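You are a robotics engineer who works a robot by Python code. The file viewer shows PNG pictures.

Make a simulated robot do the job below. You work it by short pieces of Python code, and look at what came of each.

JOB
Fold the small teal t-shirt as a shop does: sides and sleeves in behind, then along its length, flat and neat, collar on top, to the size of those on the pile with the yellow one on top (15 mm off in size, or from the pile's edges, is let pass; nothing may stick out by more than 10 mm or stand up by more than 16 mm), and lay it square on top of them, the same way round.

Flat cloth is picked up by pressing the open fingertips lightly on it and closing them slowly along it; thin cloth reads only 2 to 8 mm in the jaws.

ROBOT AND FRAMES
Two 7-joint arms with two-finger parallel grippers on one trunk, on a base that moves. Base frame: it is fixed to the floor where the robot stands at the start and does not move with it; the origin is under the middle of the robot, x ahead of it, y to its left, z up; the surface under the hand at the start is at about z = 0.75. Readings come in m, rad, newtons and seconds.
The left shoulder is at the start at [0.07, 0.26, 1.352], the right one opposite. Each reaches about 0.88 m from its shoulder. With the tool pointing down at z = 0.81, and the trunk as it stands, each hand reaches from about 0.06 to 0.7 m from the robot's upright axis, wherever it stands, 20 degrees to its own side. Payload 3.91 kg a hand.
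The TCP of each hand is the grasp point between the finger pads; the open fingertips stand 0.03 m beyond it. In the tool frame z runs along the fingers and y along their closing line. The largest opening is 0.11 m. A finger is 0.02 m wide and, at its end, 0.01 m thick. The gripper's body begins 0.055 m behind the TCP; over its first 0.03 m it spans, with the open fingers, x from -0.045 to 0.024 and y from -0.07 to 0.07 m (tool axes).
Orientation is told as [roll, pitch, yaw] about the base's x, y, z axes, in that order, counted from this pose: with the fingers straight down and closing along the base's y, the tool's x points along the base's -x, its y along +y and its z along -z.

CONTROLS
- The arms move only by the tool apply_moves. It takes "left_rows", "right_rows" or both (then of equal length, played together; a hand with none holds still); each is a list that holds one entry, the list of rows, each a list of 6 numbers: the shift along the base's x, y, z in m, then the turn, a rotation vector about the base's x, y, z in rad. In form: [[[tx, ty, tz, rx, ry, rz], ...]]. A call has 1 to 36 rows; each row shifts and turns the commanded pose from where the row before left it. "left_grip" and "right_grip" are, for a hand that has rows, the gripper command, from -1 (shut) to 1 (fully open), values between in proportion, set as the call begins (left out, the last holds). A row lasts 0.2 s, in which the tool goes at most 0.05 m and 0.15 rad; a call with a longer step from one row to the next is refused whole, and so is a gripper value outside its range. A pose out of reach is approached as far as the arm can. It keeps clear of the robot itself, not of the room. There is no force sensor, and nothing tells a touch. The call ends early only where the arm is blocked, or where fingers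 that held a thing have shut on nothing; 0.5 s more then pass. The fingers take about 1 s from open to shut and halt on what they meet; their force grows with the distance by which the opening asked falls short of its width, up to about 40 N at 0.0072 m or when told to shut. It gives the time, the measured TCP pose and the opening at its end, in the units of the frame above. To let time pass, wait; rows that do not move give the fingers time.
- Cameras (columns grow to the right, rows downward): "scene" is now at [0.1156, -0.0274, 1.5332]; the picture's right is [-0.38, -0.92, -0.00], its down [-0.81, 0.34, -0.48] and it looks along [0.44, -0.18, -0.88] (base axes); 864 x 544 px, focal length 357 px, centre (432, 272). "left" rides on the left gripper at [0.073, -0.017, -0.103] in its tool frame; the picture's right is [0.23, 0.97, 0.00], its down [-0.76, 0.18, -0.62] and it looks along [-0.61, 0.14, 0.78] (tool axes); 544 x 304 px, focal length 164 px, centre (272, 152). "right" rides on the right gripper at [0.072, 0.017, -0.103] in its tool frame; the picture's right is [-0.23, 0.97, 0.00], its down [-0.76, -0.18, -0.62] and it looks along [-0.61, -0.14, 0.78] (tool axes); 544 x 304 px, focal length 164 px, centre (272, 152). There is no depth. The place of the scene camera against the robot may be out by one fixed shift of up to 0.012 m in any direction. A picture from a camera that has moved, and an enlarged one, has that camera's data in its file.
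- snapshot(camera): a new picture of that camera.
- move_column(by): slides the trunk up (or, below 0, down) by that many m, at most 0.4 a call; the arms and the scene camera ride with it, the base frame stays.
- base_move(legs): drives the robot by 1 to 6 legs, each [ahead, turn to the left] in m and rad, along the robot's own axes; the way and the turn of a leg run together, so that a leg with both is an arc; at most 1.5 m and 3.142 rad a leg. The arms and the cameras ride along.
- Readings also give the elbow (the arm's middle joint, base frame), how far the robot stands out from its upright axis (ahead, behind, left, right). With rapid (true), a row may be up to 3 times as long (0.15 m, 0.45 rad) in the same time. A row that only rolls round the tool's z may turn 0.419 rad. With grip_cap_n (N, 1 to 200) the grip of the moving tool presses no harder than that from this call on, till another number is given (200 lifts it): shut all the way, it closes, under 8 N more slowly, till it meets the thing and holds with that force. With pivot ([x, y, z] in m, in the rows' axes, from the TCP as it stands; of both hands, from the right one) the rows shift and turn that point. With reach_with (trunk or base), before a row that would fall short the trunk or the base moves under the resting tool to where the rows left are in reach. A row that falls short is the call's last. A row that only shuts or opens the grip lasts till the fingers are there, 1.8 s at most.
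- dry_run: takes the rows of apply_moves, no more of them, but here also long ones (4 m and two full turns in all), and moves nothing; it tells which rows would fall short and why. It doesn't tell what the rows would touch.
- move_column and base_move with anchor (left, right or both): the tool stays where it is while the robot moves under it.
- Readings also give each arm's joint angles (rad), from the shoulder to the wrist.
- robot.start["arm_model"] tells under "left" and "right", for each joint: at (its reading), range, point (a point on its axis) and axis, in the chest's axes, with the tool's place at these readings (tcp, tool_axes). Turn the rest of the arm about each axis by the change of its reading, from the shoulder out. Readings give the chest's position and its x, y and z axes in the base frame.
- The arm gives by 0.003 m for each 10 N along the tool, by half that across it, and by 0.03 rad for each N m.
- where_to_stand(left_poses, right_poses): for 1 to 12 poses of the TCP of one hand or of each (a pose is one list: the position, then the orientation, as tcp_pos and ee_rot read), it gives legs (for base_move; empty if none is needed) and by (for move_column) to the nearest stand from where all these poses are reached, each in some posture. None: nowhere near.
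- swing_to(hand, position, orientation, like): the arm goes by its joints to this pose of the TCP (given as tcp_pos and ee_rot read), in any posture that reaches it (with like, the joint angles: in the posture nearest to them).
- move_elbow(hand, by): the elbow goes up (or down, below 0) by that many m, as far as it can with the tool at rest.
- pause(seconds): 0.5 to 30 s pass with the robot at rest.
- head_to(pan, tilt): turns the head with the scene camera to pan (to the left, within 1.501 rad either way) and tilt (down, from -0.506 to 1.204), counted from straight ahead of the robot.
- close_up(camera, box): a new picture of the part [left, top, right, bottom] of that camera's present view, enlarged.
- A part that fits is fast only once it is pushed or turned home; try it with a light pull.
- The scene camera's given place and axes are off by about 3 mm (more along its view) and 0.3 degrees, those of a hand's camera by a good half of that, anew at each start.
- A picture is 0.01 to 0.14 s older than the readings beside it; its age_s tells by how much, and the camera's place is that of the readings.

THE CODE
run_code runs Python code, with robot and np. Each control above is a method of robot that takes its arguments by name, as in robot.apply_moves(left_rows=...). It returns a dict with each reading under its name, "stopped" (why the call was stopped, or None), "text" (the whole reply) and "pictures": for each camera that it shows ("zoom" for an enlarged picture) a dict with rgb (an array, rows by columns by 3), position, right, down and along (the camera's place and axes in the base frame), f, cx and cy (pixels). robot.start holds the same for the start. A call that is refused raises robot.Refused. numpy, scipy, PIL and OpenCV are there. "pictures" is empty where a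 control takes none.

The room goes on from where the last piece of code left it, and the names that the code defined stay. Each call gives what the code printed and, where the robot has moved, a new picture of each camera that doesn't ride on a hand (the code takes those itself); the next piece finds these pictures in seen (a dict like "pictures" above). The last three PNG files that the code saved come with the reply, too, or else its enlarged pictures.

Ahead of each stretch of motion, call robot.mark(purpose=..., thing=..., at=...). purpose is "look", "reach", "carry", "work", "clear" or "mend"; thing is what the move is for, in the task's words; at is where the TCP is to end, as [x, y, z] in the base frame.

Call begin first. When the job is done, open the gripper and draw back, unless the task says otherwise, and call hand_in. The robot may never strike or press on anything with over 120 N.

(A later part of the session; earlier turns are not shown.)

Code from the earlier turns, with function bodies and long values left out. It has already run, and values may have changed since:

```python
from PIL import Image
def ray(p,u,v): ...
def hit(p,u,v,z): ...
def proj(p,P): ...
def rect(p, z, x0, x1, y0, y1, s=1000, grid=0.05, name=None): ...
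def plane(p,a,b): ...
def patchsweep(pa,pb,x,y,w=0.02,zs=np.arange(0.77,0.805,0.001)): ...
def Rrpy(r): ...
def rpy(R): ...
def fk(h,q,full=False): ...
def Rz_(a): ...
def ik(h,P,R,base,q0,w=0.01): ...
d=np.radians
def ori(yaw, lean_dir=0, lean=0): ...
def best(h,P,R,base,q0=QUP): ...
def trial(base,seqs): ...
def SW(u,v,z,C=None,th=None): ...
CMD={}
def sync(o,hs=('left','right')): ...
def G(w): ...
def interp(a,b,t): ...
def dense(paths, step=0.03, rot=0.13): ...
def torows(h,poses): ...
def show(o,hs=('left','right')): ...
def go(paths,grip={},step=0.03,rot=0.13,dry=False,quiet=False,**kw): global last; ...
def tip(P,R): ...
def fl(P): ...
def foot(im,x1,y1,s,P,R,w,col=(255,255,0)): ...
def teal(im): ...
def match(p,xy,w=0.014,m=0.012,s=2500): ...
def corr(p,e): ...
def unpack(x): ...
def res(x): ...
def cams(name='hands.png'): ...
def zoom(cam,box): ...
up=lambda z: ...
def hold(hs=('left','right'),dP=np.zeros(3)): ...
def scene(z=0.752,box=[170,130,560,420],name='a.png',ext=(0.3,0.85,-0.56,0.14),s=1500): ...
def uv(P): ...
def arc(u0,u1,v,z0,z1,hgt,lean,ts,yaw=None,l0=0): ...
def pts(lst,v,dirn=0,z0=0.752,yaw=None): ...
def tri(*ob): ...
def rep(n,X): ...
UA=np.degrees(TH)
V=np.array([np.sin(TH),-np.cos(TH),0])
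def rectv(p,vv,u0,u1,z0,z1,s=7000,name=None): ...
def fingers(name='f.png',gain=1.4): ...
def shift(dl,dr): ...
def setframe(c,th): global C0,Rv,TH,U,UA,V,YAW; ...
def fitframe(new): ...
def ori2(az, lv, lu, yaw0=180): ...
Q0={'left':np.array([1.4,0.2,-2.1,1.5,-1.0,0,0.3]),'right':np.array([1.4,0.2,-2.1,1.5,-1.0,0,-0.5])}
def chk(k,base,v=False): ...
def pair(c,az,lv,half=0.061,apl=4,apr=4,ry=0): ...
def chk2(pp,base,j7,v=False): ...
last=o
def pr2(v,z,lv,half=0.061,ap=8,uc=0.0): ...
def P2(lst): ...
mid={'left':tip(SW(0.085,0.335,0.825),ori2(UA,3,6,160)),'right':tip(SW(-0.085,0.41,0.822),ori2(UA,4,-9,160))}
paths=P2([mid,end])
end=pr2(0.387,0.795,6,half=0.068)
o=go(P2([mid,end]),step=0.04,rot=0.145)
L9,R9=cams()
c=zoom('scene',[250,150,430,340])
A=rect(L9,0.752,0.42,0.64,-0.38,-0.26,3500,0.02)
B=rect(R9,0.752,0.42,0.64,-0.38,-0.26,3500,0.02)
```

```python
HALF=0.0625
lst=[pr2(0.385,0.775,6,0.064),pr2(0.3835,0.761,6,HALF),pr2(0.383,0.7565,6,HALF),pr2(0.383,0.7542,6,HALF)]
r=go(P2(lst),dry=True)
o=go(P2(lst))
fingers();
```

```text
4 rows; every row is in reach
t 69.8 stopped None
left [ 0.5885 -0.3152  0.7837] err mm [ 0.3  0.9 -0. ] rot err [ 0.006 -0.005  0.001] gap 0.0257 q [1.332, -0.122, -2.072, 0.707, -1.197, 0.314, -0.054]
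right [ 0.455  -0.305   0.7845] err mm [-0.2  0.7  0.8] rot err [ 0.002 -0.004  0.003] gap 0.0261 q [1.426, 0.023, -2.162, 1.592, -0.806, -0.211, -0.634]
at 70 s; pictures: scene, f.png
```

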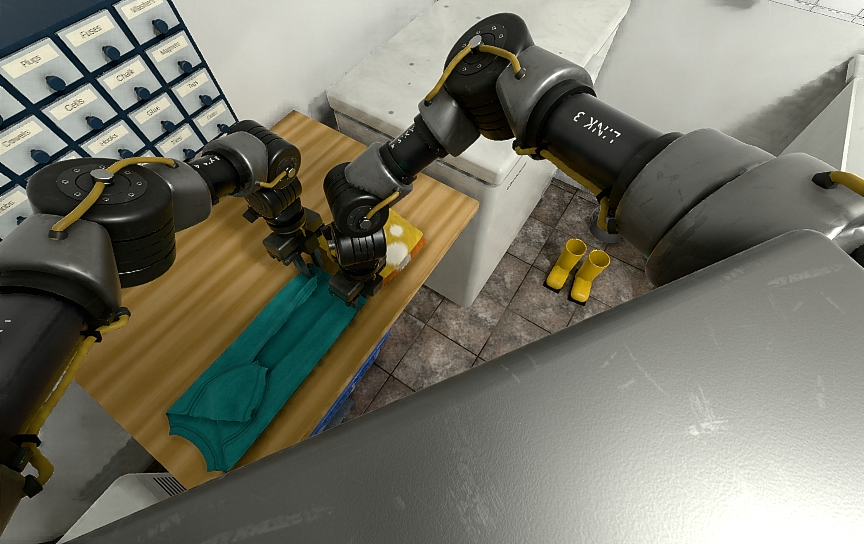

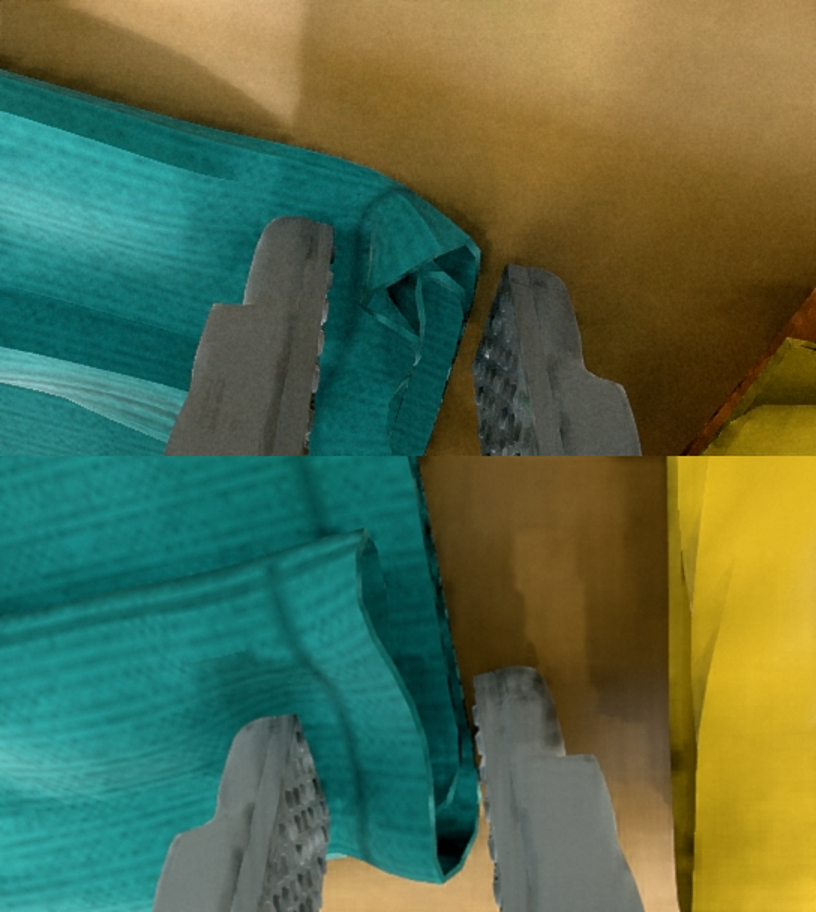

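```python
robot.mark(purpose='work',thing='teal t-shirt, pinch hem',at=fl(CMD['right'][0]))
o=go(shift(-0.003*V-up(0.0003),-0.003*V),grip={'left':0.020,'right':0.020},quiet=True)
o=go(shift(-0.003*V,-0.003*V),grip={'left':0.014,'right':0.014})
fingers('f1.png');
```

```text
t 72.0 stopped None
left [ 0.5886 -0.3096  0.7836] err mm [-0.   0.6  0.2] rot err [0.    0.002 0.001] gap 0.014 q [1.333, -0.089, -2.047, 0.759, -1.196, 0.288, -0.04]
right [ 0.4555 -0.2995  0.7839] err mm [-0.2  0.2  0.2] rot err [ 0.002 -0.004  0.001] gap 0.0123 q [1.421, 0.014, -2.159, 1.592, -0.81, -0.218, -0.625]
at 72 s; pictures: scene, f1.png
```

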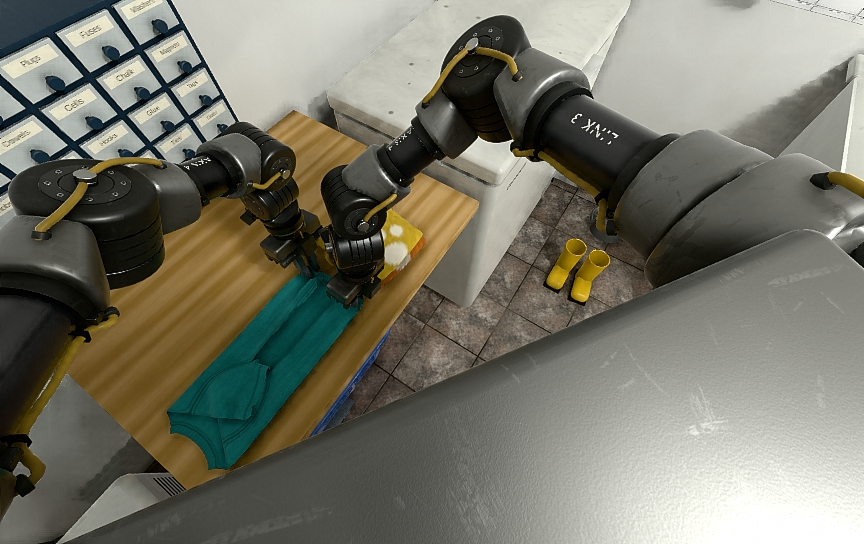

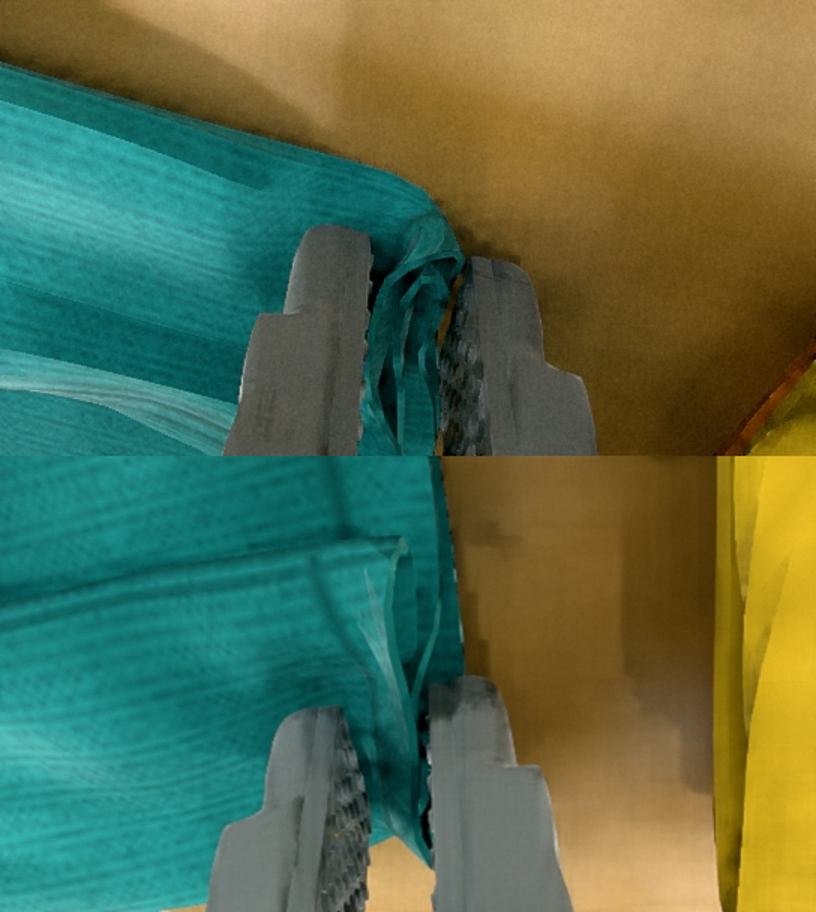

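```python
o=go(shift(-0.0045*V,-0.004*V),grip={'left':0.0,'right':0.0})
lst=[pr2(0.374,0.765,6,HALF),pr2(0.376,0.785,5,HALF),pr2(0.378,0.81,3,HALF)]
robot.mark(purpose='work',thing='teal t-shirt, fold along its length',at=fl(SW(0,0.13,0.79)))
o=go(P2(lst))
fingers('f1.png');L9,R9=cams()
c=zoom('scene',[150,200,430,490]);Image.fromarray(c['rgb']).save('c.png')
```

```text
t 72.8 stopped None
left [ 0.5885 -0.3056  0.784 ] err mm [-0.5  0.1  0.6] rot err [0.002 0.002 0.001] gap 0.0046 q [1.337, -0.07, -2.035, 0.796, -1.197, 0.269, -0.03]
right [ 0.4556 -0.2954  0.7844] err mm [-0.4  0.3  0.7] rot err [ 0.002 -0.002  0.003] gap 0.0036 q [1.421, 0.003, -2.155, 1.592, -0.819, -0.218, -0.614]
t 73.9 stopped None
left [ 0.5889 -0.3085  0.8398] err mm [0.2 1.1 0.1] rot err [-0.002 -0.003  0.002] gap 0.0043 q [1.433, 0.042, -1.918, 1.049, -1.236, 0.19, 0.073]
right [ 0.4564 -0.299   0.8395] err mm [ 0.6  0.2 -0.2] rot err [0.001 0.001 0.002] gap 0.0036 q [1.548, -0.009, -2.121, 1.707, -0.916, -0.19, -0.49]
at 74 s; pictures: scene, f1.png, hands.png, c.png
```

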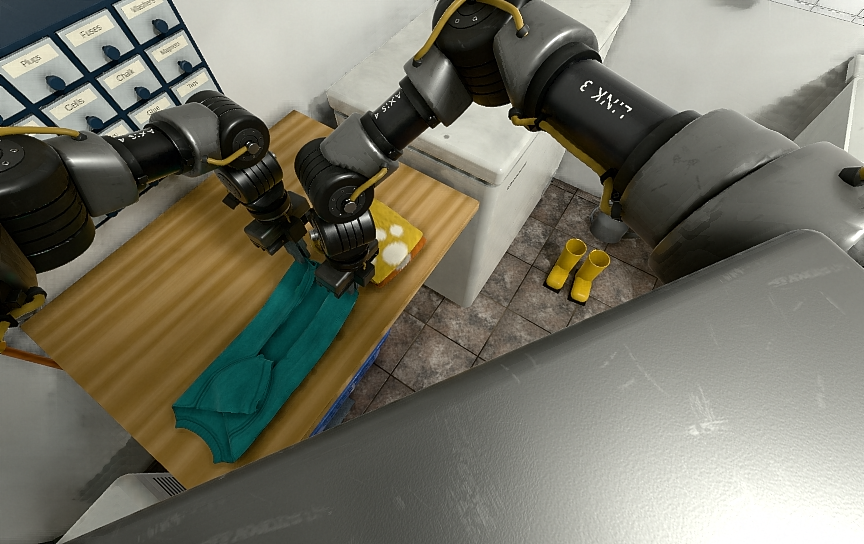

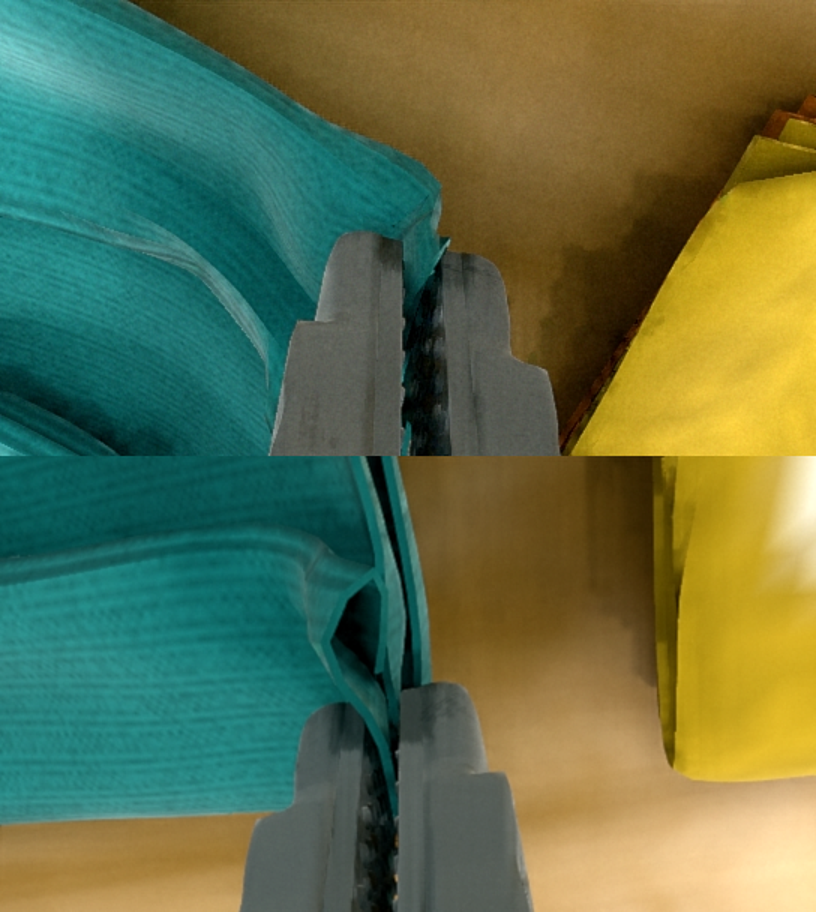

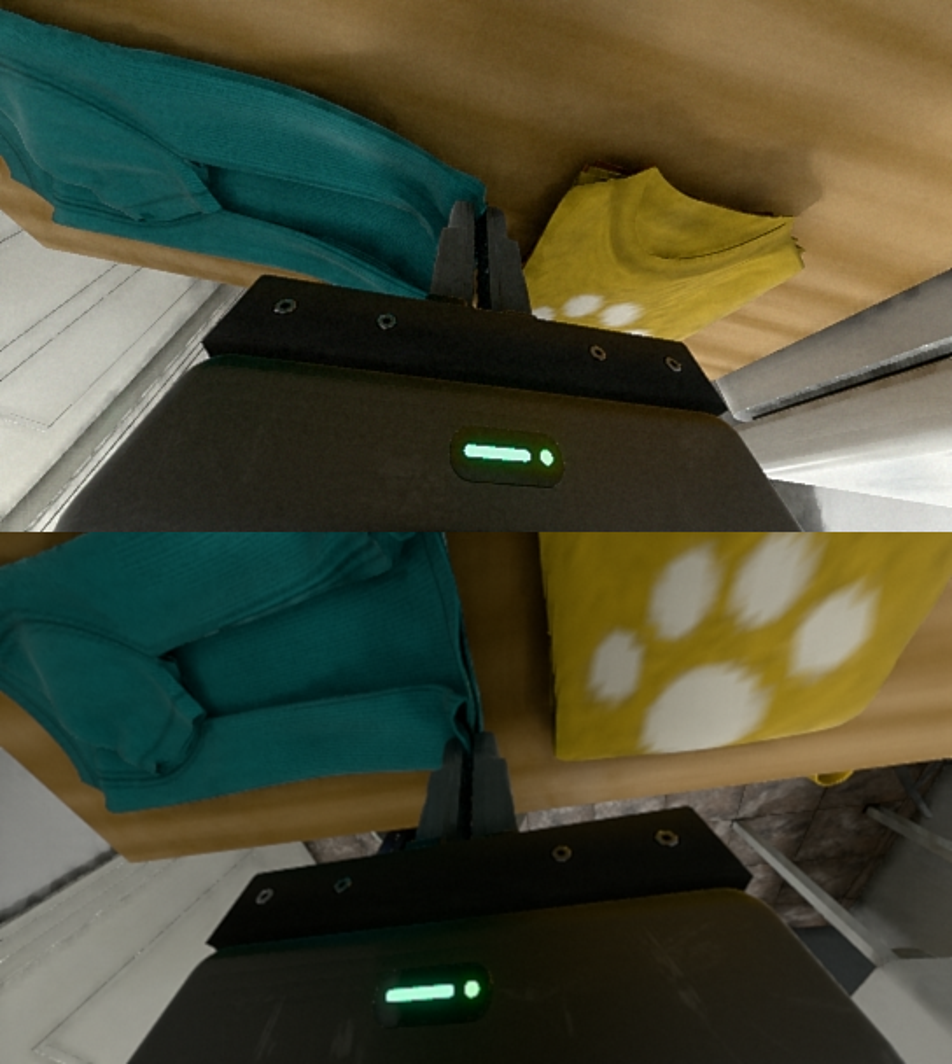

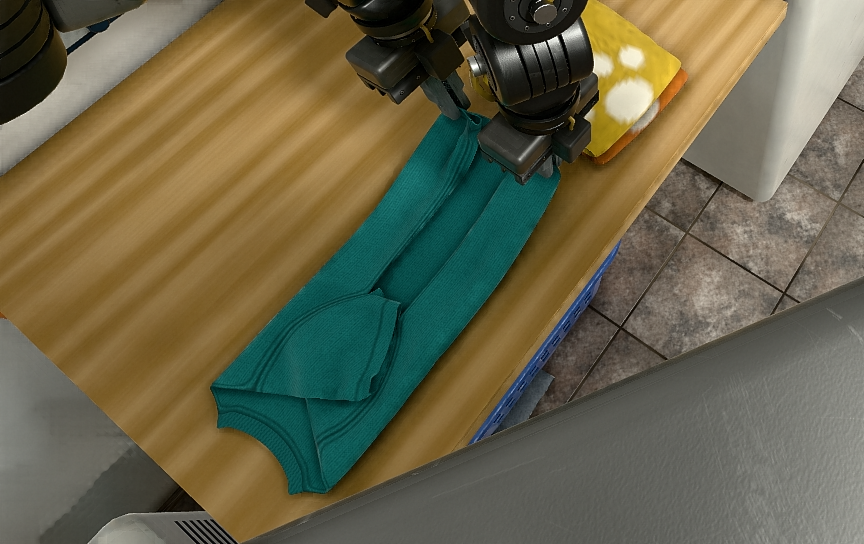

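```python
lst=[pr2(0.381,0.84,2,HALF),pr2(0.384,0.875,1,HALF),pr2(0.384,0.908,0,HALF),pr2(0.378,0.935,0,HALF),pr2(0.362,0.948,0,HALF),pr2(0.342,0.947,-1,HALF),pr2(0.322,0.94,-2,HALF)]
r=go(P2(lst),dry=True,step=0.04)
o=go(P2(lst),step=0.04)
L9,R9=cams()
c=zoom('scene',[150,200,430,490]);Image.fromarray(c['rgb']).save('c.png')
rect(c,0.755,0.38,0.72,-0.40,0.12,2000,name='a.png');
```

```text
7 rows; every row is in reach
t 76.2 stopped None
left [ 0.5926 -0.2498  0.9689] err mm [-0.7  1.4 -0.8] rot err [ 0.002 -0.004 -0.   ] gap 0.0042 q [1.71, 0.323, -1.88, 1.627, -1.223, 0.236, 0.34]
right [ 0.4602 -0.24    0.9696] err mm [-0.1  0.7 -0.1] rot err [ 0.002 -0.002  0.002] gap 0.0036 q [1.819, -0.154, -1.927, 1.869, -1.133, -0.024, -0.171]
at 77 s; pictures: scene, hands.png, c.png, a.png
```

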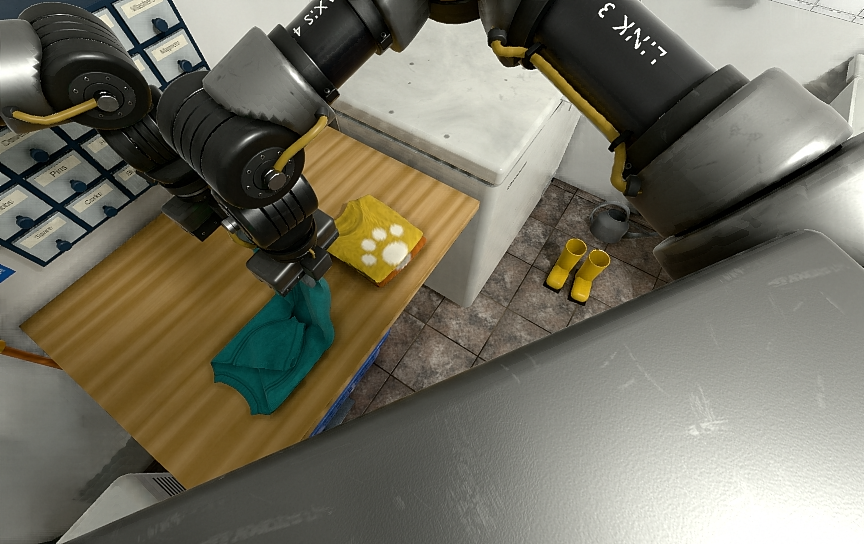

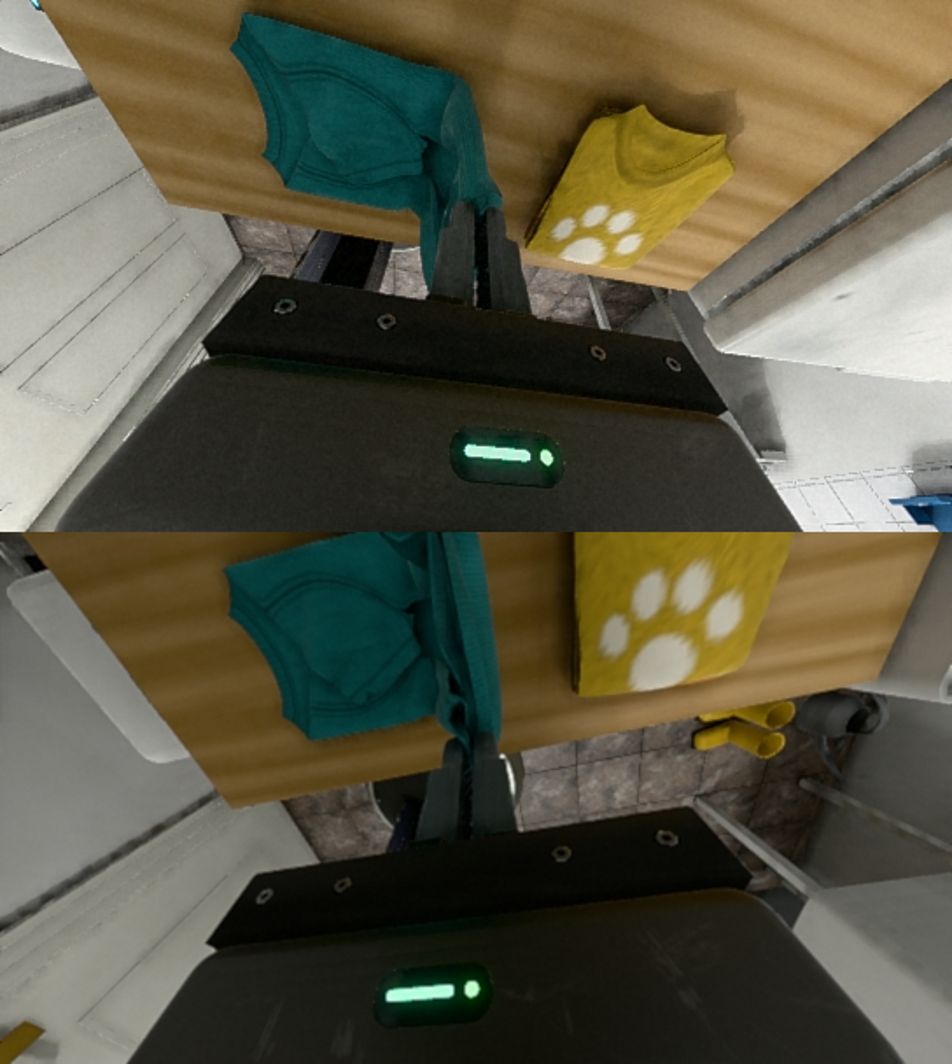

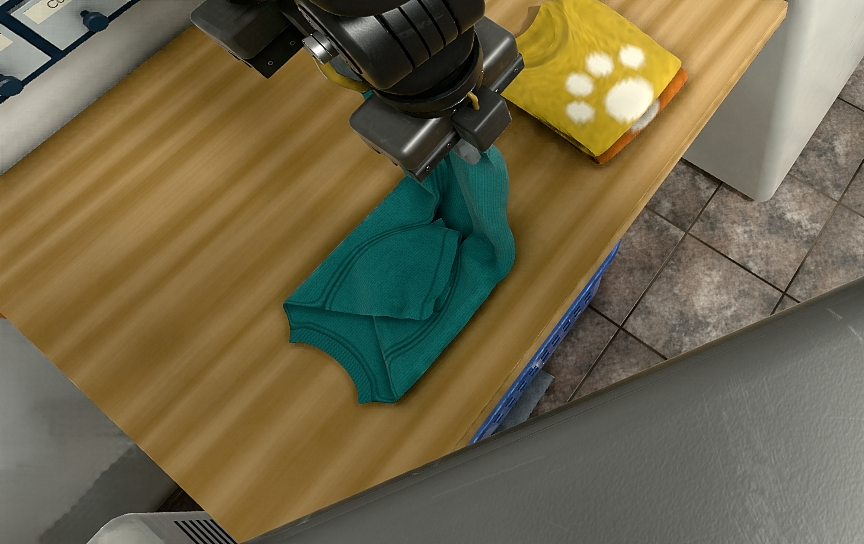

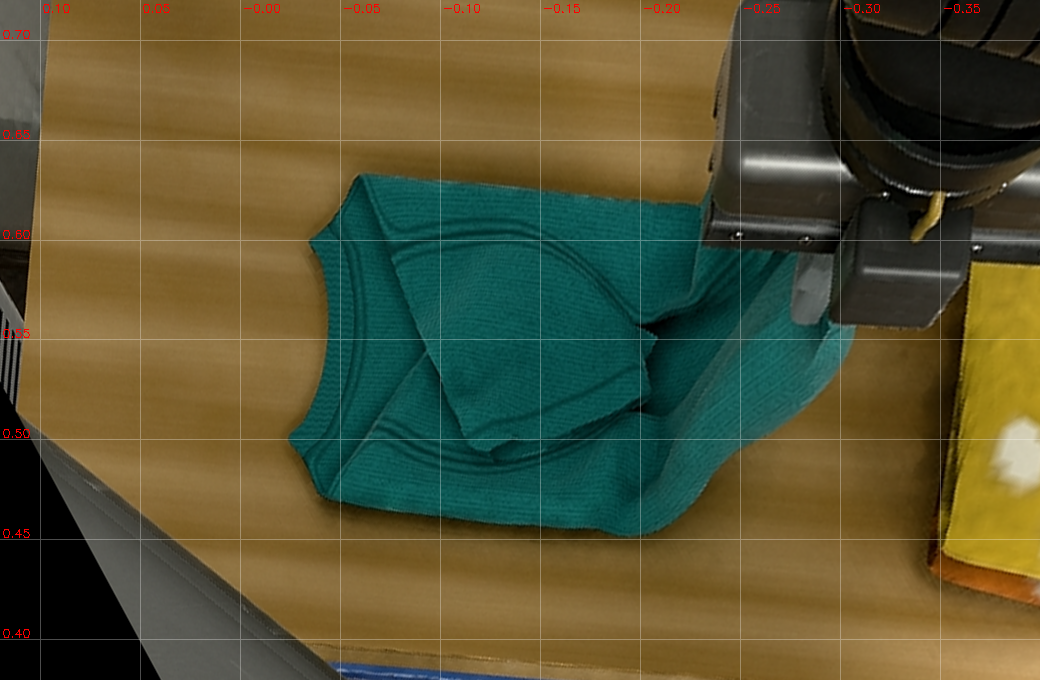

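```python
setframe((0.5505,-0.029),d(-5.3))
print(uv((CMD['left'][0]+CMD['right'][0])/2),last['chest position'])
for hd in (-0.68,-0.3,-0.2,-0.1,0.0,0.1):
    b=(0.106,-0.017,hd,1.251);f=lambda v,h,lv:chk2(pr2(v,0.752+h,lv,HALF),b,(0.3,-0.3))
    print(hd,' '.join('%.3f%s'%(v,f(v,h,lv)) for v,h,lv in [(0.18,0.15,0),(0.16,0.13,0),(0.14,0.11,0),(0.10,0.072,-10),(0.038,0.025,-20),(0.024,0.005,-14),(0.1,0.15,0),(0.16,0.23,0)]))
```

```text
[-0.0035  0.2182] [0.1066, -0.016, 1.2501]
-0.68 0.180[0.45][0.15] 0.160[0.45][0.10] 0.140[0.45][0.05] 0.100[0.50][X 14] 0.038[0.45][X 16] 0.024[0.45][X 14] 0.100[0.43][0.01] 0.160[0.43][0.13]
-0.3 0.180[0.18][0.35] 0.160[0.23][0.40] 0.140[0.29][0.35] 0.100[0.52][0.09] 0.038[0.48][X 13] 0.024[0.45][X  6] 0.100[0.40][0.26] 0.160[0.25][0.30]
-0.2 0.180[0.01][0.26] 0.160[0.07][0.32] 0.140[0.13][0.38] 0.100[0.41][0.17] 0.038[0.47][X  6] 0.024[0.45][0.01] 0.100[0.26][0.33] 0.160[0.10][0.21]
-0.1 0.180[X 14][0.16] 0.160[X  9][0.22] 0.140[X  4][0.29] 0.100[0.25][0.25] 0.038[0.45][0.01] 0.024[0.45][0.04] 0.100[0.11][0.30] 0.160[X  6][0.11]
0.0 0.180[X 29][0.07] 0.160[X 23][0.13] 0.140[X 18][0.20] 0.100[0.09][0.30] 0.038[0.39][0.06] 0.024[0.33][0.12] 0.100[X  4][0.21] 0.160[X 21][0.01]
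0.1 0.180[X 45][X  3] 0.160[X 39][0.04] 0.140[X 33][0.11] 0.100[X  8][0.29] 0.038[0.22][0.15] 0.024[0.15][0.20] 0.100[X 19][0.11] 0.160[X 37][X 12]
at 77 s; pictures: none, as the robot has not moved
```

```python
def ph(v,h,lv,uc=0.0): return pr2(v,0.752+h,lv,HALF,8,uc)
def turn(a,ahead=0.0):
    global last
    before={h:(np.array(last[h+'_tcp_pos']),Rrpy(last[h+'_ee_rot'])) for h in CMD}
    o=robot.base_move(legs=[[ahead,a]],anchor='both');last=o
    print('turn',o['stopped'],o['robot x, y, heading'],o['chest position'],[((np.array(o[h+'_tcp_pos'])-before[h][0])*1000).round(1) for h in CMD])
    for h in CMD:
        R=Rrpy(o[h+'_ee_rot']);CMD[h]=(CMD[h][0]+np.array(o[h+'_tcp_pos'])-before[h][0],R@before[h][1].T@CMD[h][1])
    return o
o=go(P2([ph(0.203,0.175,-2,-0.002),ph(0.184,0.156,-2,-0.001),ph(0.165,0.137,-2)]),step=0.04)
if not o['stopped']:
    o=turn(0.41)
    lst=[ph(0.148,0.120,-4),ph(0.128,0.101,-7),ph(0.108,0.083,-10),ph(0.092,0.069,-12)]
    r=go(P2(lst),dry=True,step=0.04)
    if 'every row' in r['text']: o=go(P2(lst),step=0.04)
L9,R9=cams()
```

```text
t 77.9 stopped None
left [ 0.6016 -0.1976  0.9178] err mm [-0.1  0.8 -0.9] rot err [ 0.004 -0.002  0.004] gap 0.0042 q [1.623, 0.447, -1.918, 1.737, -1.171, 0.115, 0.304]
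right [ 0.4689 -0.1856  0.9181] err mm [-0.1  0.5 -0.6] rot err [0.001 0.004 0.002] gap 0.0036 q [1.705, -0.316, -1.977, 1.733, -1.126, -0.082, -0.127]
turn None [0.1053, -0.0135, -0.269] [0.1066, -0.016, 1.2493] [array([0.7, 1. , 0.4]), array([ 0.8,  0.6, -0.1])]
4 rows; every row is in reach
t 84.4 stopped None
left [ 0.6081 -0.1205  0.849 ] err mm [-0.9  0.1 -1.1] rot err [ 0.005 -0.004  0.005] gap 0.0042 q [1.48, 0.148, -1.96, 1.44, -0.97, 0.115, -0.096]
right [ 0.4759 -0.1076  0.8497] err mm [-0.3  0.7 -0.4] rot err [-0.003  0.006  0.   ] gap 0.0036 q [1.573, -0.312, -2.133, 1.768, -1.262, -0.166, 0.323]
at 86 s; pictures: scene, hands.png
```

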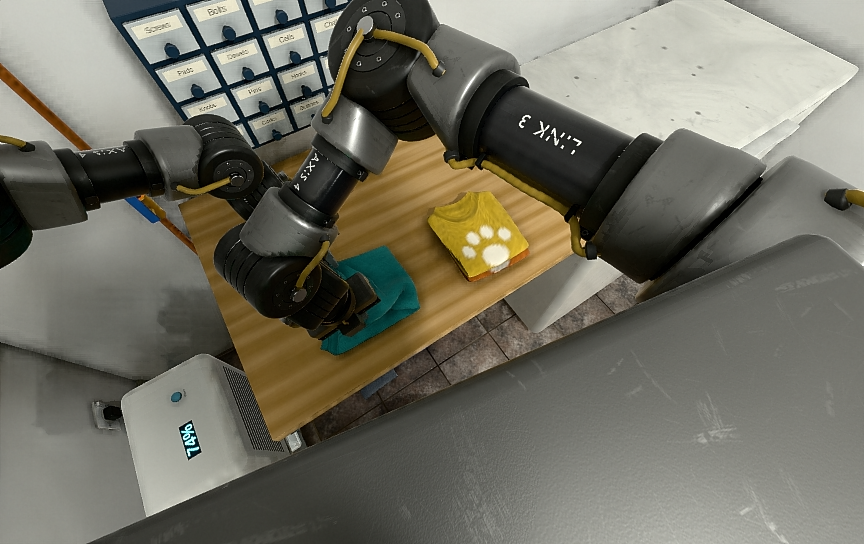

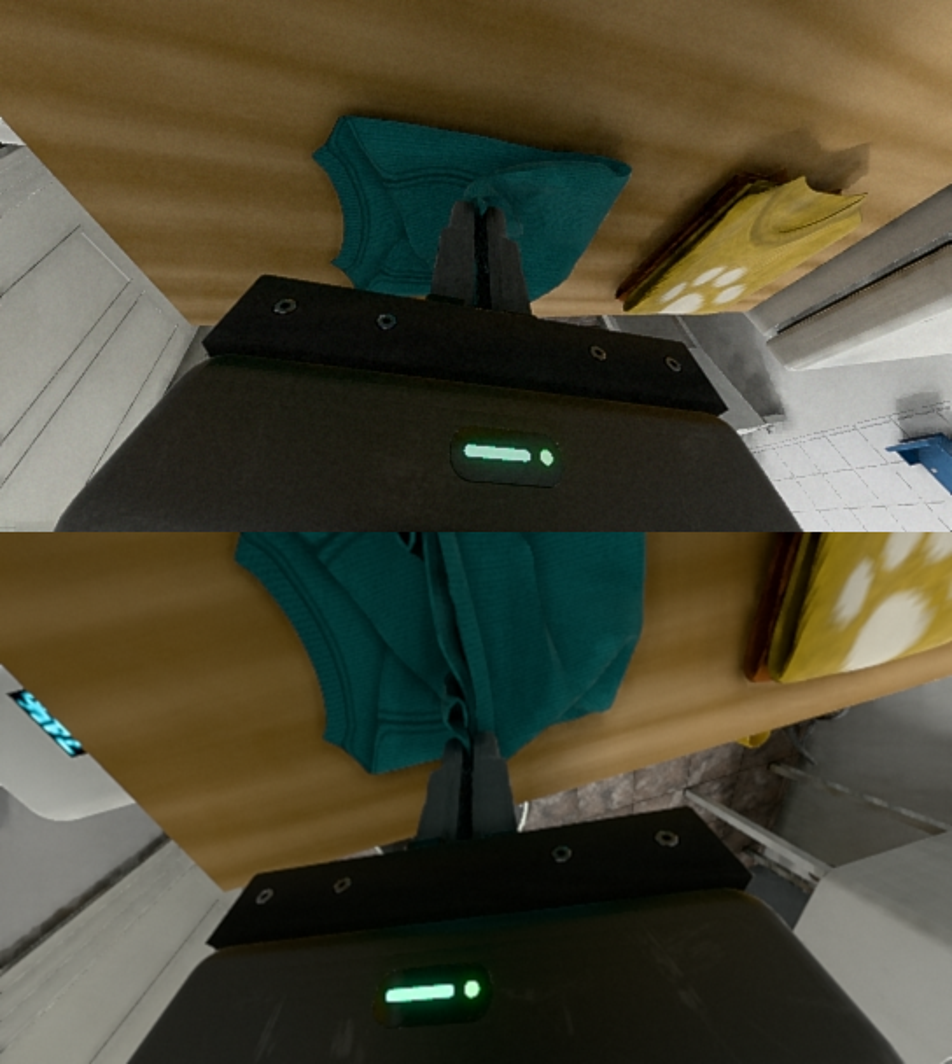

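```python
c=zoom('scene',[290,220,450,380]);Image.fromarray(c['rgb']).save('c.png')
o=turn(0.27)
L9,R9=cams(None)
S9=zoom('scene',[330,180,560,380])
ext=(0.43,0.67,-0.29,0.01)
ims=[rect(p,0.755,*ext,1700,0.02) for p in (S9,L9,R9)]
Image.fromarray(np.clip(np.hstack(ims)*1.3,0,255).astype(np.uint8)).save('a.png')
```

```text
turn None [0.1059, -0.0151, -0.001] [0.1064, -0.0161, 1.2489] [array([1.2, 0.8, 0.7]), array([ 0.6,  0.1, -0.1])]
at 89 s; pictures: scene, c.png, a.png
```

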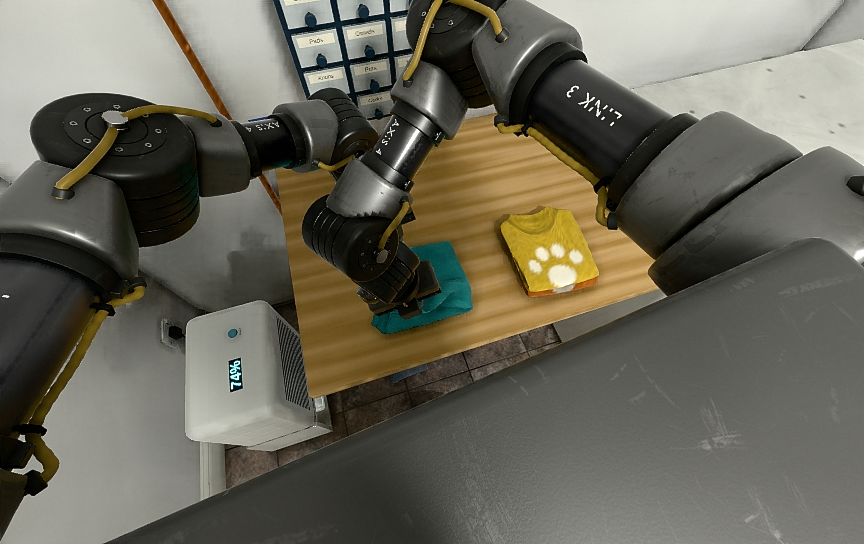

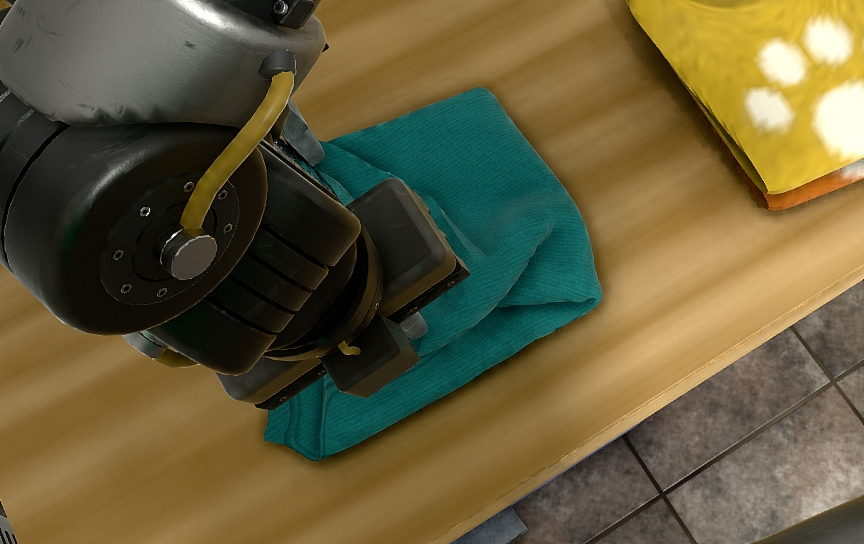

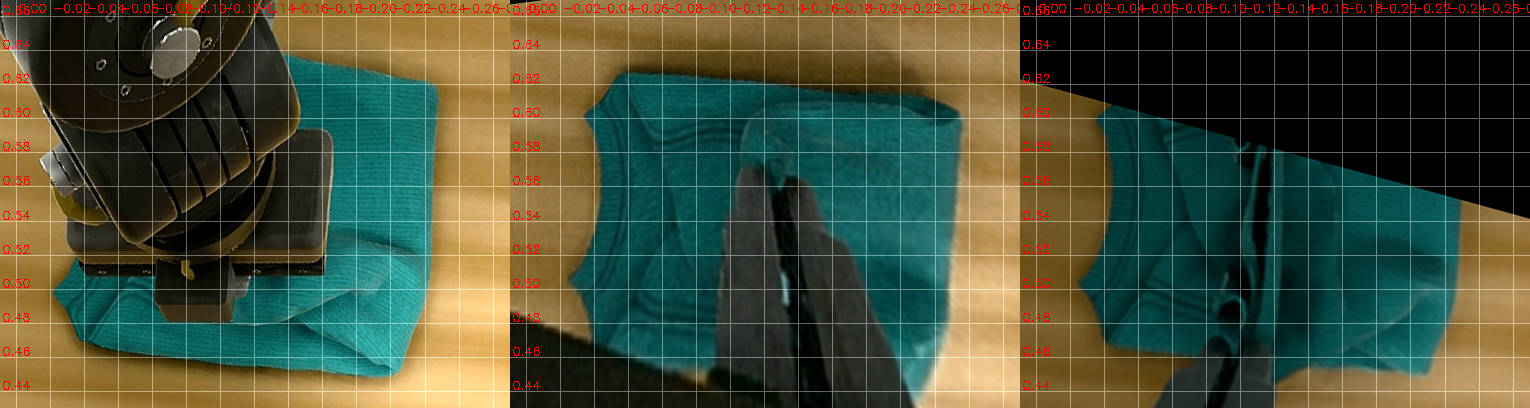

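```python
a=zoom('right',[230,0,430,140]);b=zoom('left',[210,60,410,180])
Image.fromarray(np.clip(np.vstack([a['rgb'],b['rgb']])*1.7,0,255).astype(np.uint8)).resize((952,1064),Image.BICUBIC).save('b.png')
c=zoom('scene',[390,260,490,340]);Image.fromarray(np.clip(c['rgb']*1.3,0,255).astype(np.uint8)).save('c.png')
```

```text
at 89 s; pictures: b.png, c.png
```

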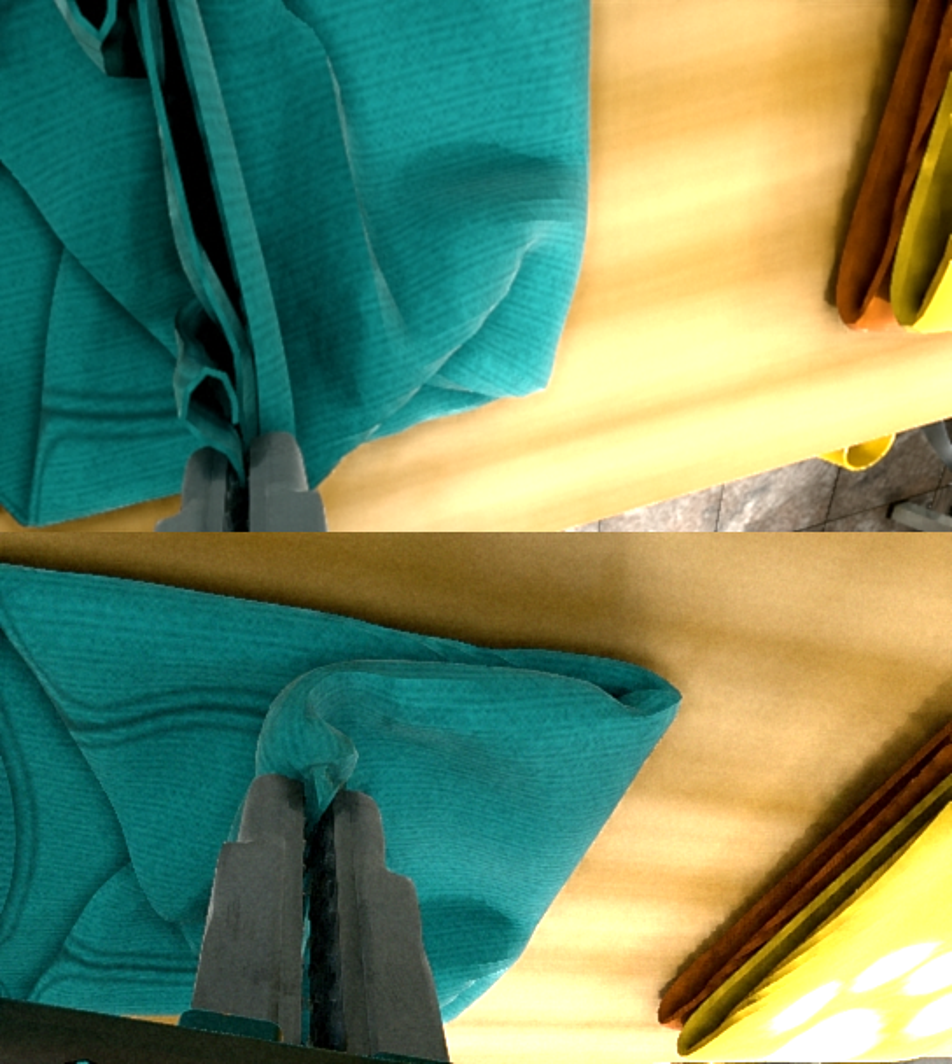

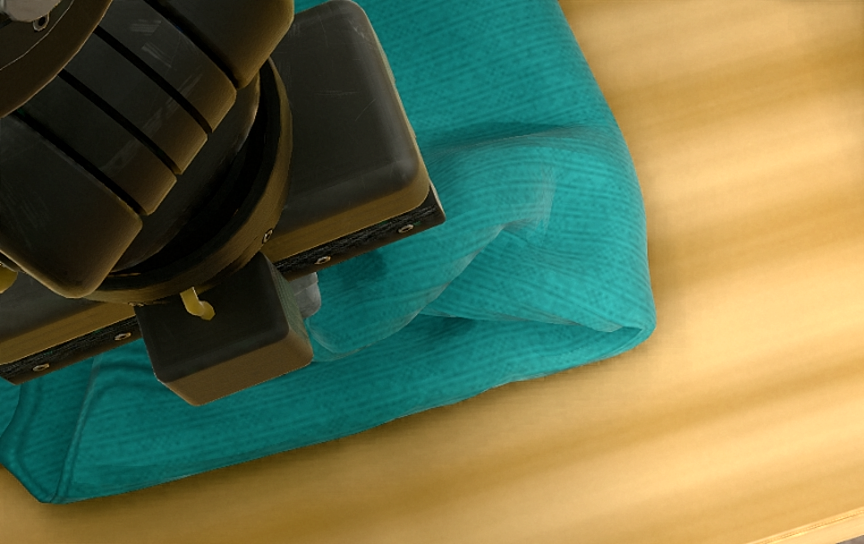

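```python
lst=[ph(0.078,0.053,-14),ph(0.064,0.041,-17),ph(0.052,0.032,-19),ph(0.043,0.027,-20),ph(0.038,0.025,-20)]
r=go(P2(lst),dry=True)
if 'every row' in r['text']: o=go(P2(lst))
def look3(ext=(0.43,0.67,-0.29,0.01),z=0.76,box=[330,180,560,380]):
    L,R=cams(None);S=zoom('scene',box)
    ims=[rect(p,z,*ext,1700,0.02) for p in (S,L,R)]
    Image.fromarray(np.clip(np.hstack(ims)*1.3,0,255).astype(np.uint8)).save('a.png');return S,L,R
S9,L9,R9=look3()
a=zoom('right',[180,0,480,168]);b=zoom('left',[180,40,440,190])
Image.fromarray(np.clip(np.vstack([a['rgb'],b['rgb']])*1.6,0,255).astype(np.uint8)).resize((952,1064),Image.BICUBIC).save('b.png')
c=zoom('scene',[355,235,490,345]);Image.fromarray(np.clip(c['rgb']*1.3,0,255).astype(np.uint8)).save('c.png')
```

```text
5 rows; every row is in reach
t 90.3 stopped None
left [ 0.6133 -0.0634  0.8037] err mm [-1.  -0.5 -1.2] rot err [ 0.005 -0.005  0.005] gap 0.0042 q [1.379, -0.04, -2.025, 1.161, -0.824, 0.255, -0.408]
right [ 0.4811 -0.0502  0.8049] err mm [-0.4  0.4 -0. ] rot err [-0.004  0.002 -0.004] gap 0.0036 q [1.457, -0.326, -2.232, 1.646, -1.332, -0.101, 0.51]
at 90 s; pictures: scene, a.png, b.png, c.png
```

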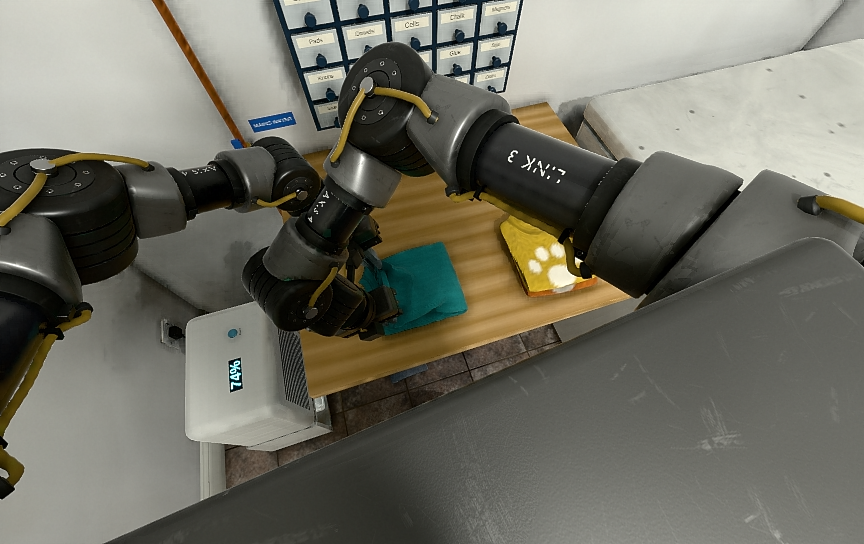

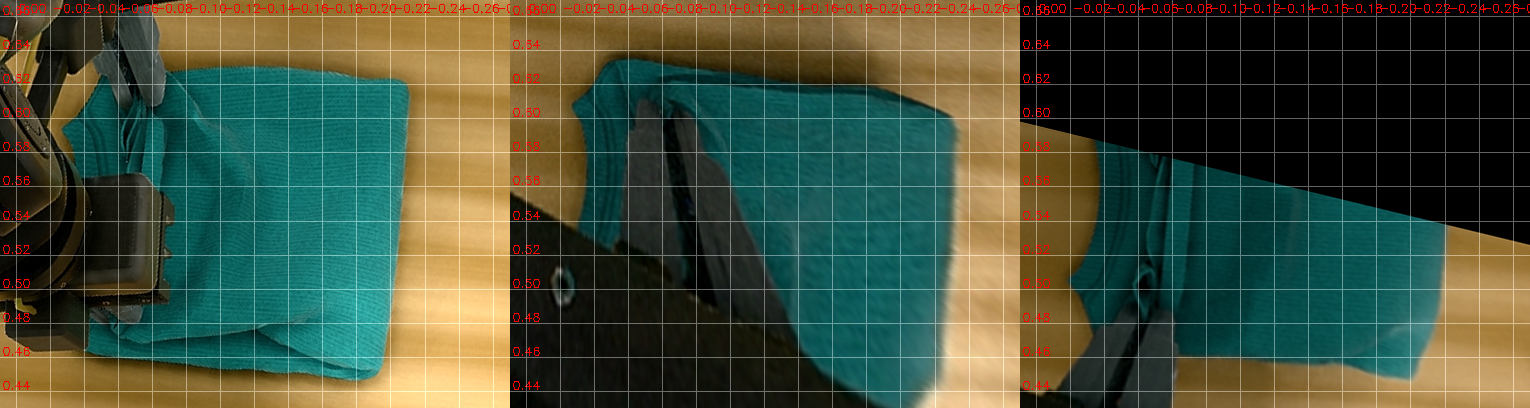

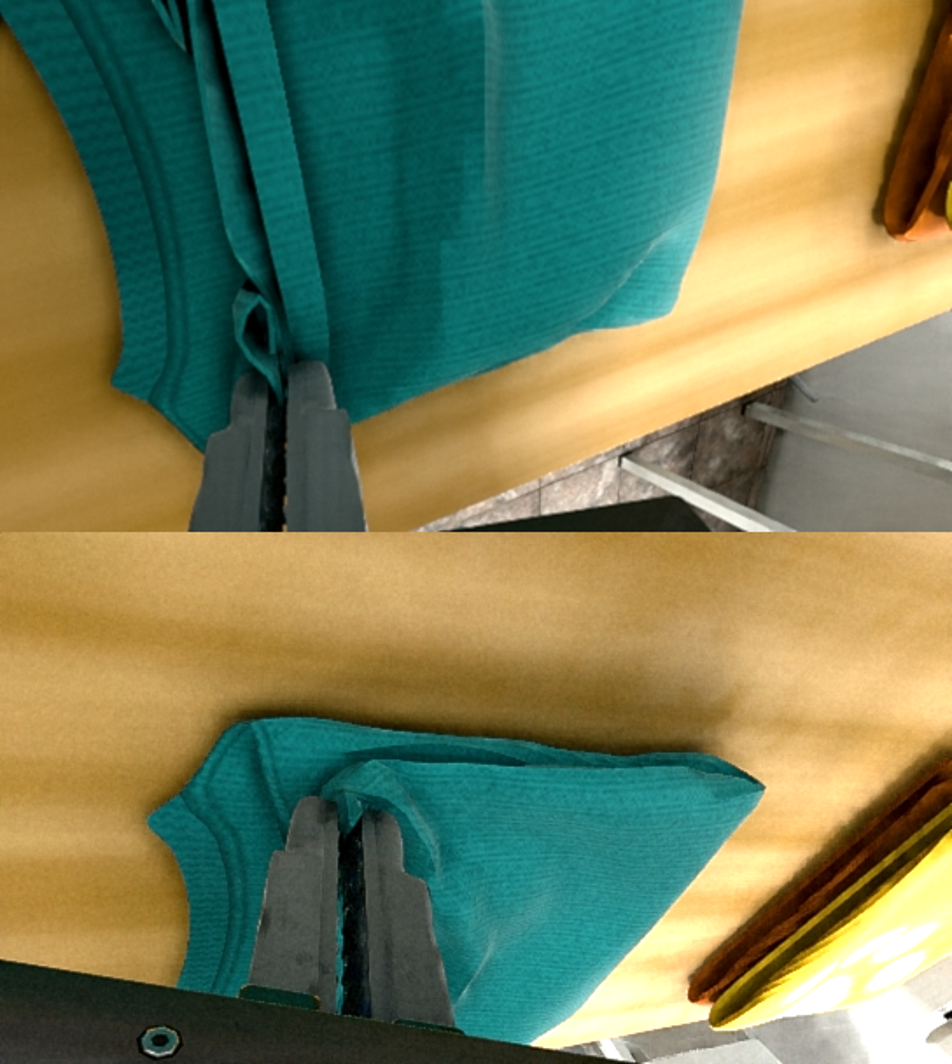

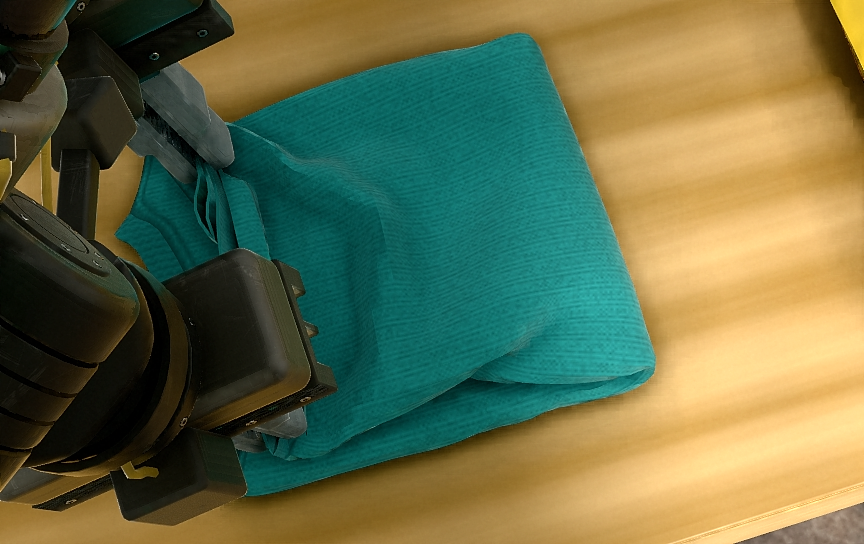

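```python
zl=zoom('left',[200,50,360,140]);zr=zoom('right',[190,60,350,150])
A=rect(zl,0.753,0.56,0.66,-0.10,0.0,5500,0.01);B=rect(zr,0.753,0.44,0.54,-0.09,0.01,5500,0.01)
Image.fromarray(np.clip(np.hstack([A,B])*1.5,0,255).astype(np.uint8)).save('a.png')
for h in CMD:
    P=np.array(last[h+'_tcp_pos'])+0.03*Rrpy(last[h+'_ee_rot'])[:,2];print(h,P.round(4),uv(P))
```

```text
left [ 0.6084 -0.073   0.7757] [0.0617 0.0385]
right [ 0.4842 -0.0608  0.777 ] [-0.0631  0.0378]
at 90 s; pictures: a.png
```

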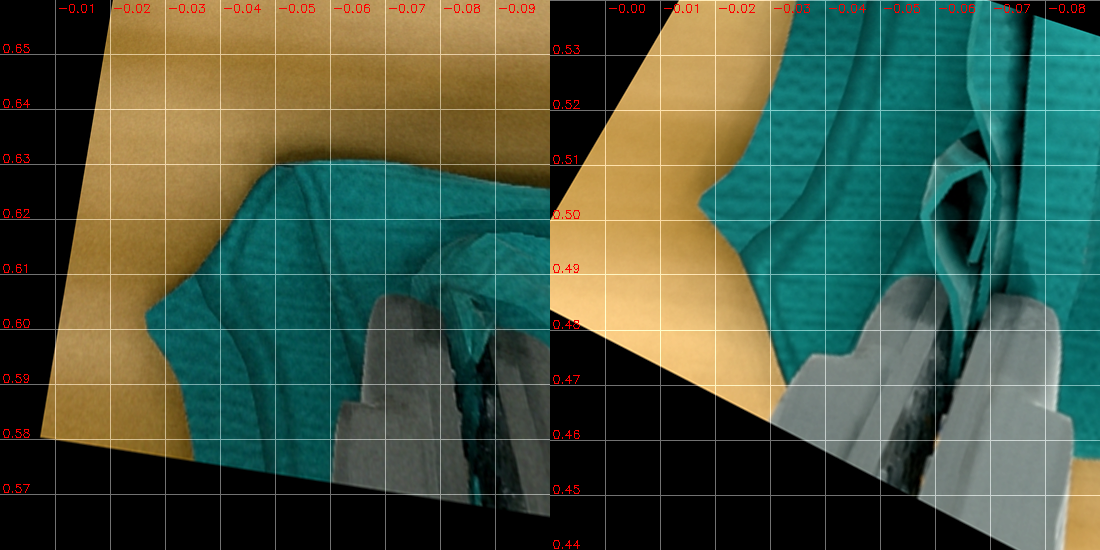

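```python
setframe((0.553,-0.0217),d(-5.45));UC=-0.002;HALF=0.066
def pq(v,z,lv,half=None): return pr2(v,z,lv,HALF if half is None else half,8,UC)
lst=[pq(0.044,0.777,-19,0.063),pq(0.037,0.778,-15,0.064),pq(0.030,0.777,-11,0.065),pq(0.028,0.770,-8),pq(0.028,0.762,-8),pq(0.028,0.7565,-8)]
r=go(P2(lst),dry=True)
robot.mark(purpose='reach',thing='folded teal t-shirt, shoulders and hem together',at=fl(lst[-1]['right'][0]))
if 'every row' in r['text']: o=go(P2(lst),grip={'left':0.052,'right':0.052})
def fingers2(name='f.png',gain=1.5):
    a=zoom('left',[182,65,362,166]);b=zoom('right',[182,70,362,171])
    Image.fromarray(np.clip(np.vstack([a['rgb'],b['rgb']])*gain,0,255).astype(np.uint8)).resize((952,1064),Image.BICUBIC).save(name);return a,b
fingers2();
c=zoom('scene',[355,235,490,345]);Image.fromarray(np.clip(c['rgb']*1.3,0,255).astype(np.uint8)).save('c.png')
```

```text
6 rows; every row is in reach
t 92.0 stopped None
left [ 0.6183 -0.0521  0.7859] err mm [-0.3 -0.2 -0. ] rot err [ 0.004 -0.006  0.005] gap 0.0523 q [1.382, -0.183, -2.128, 0.998, -0.955, 0.286, -0.393]
right [ 0.4787 -0.0376  0.7861] err mm [-0.2  1.   0.2] rot err [-0.006  0.006  0.   ] gap 0.0523 q [1.424, -0.216, -2.21, 1.731, -1.185, -0.286, 0.49]
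at 92 s; pictures: scene, f.png, c.png
```

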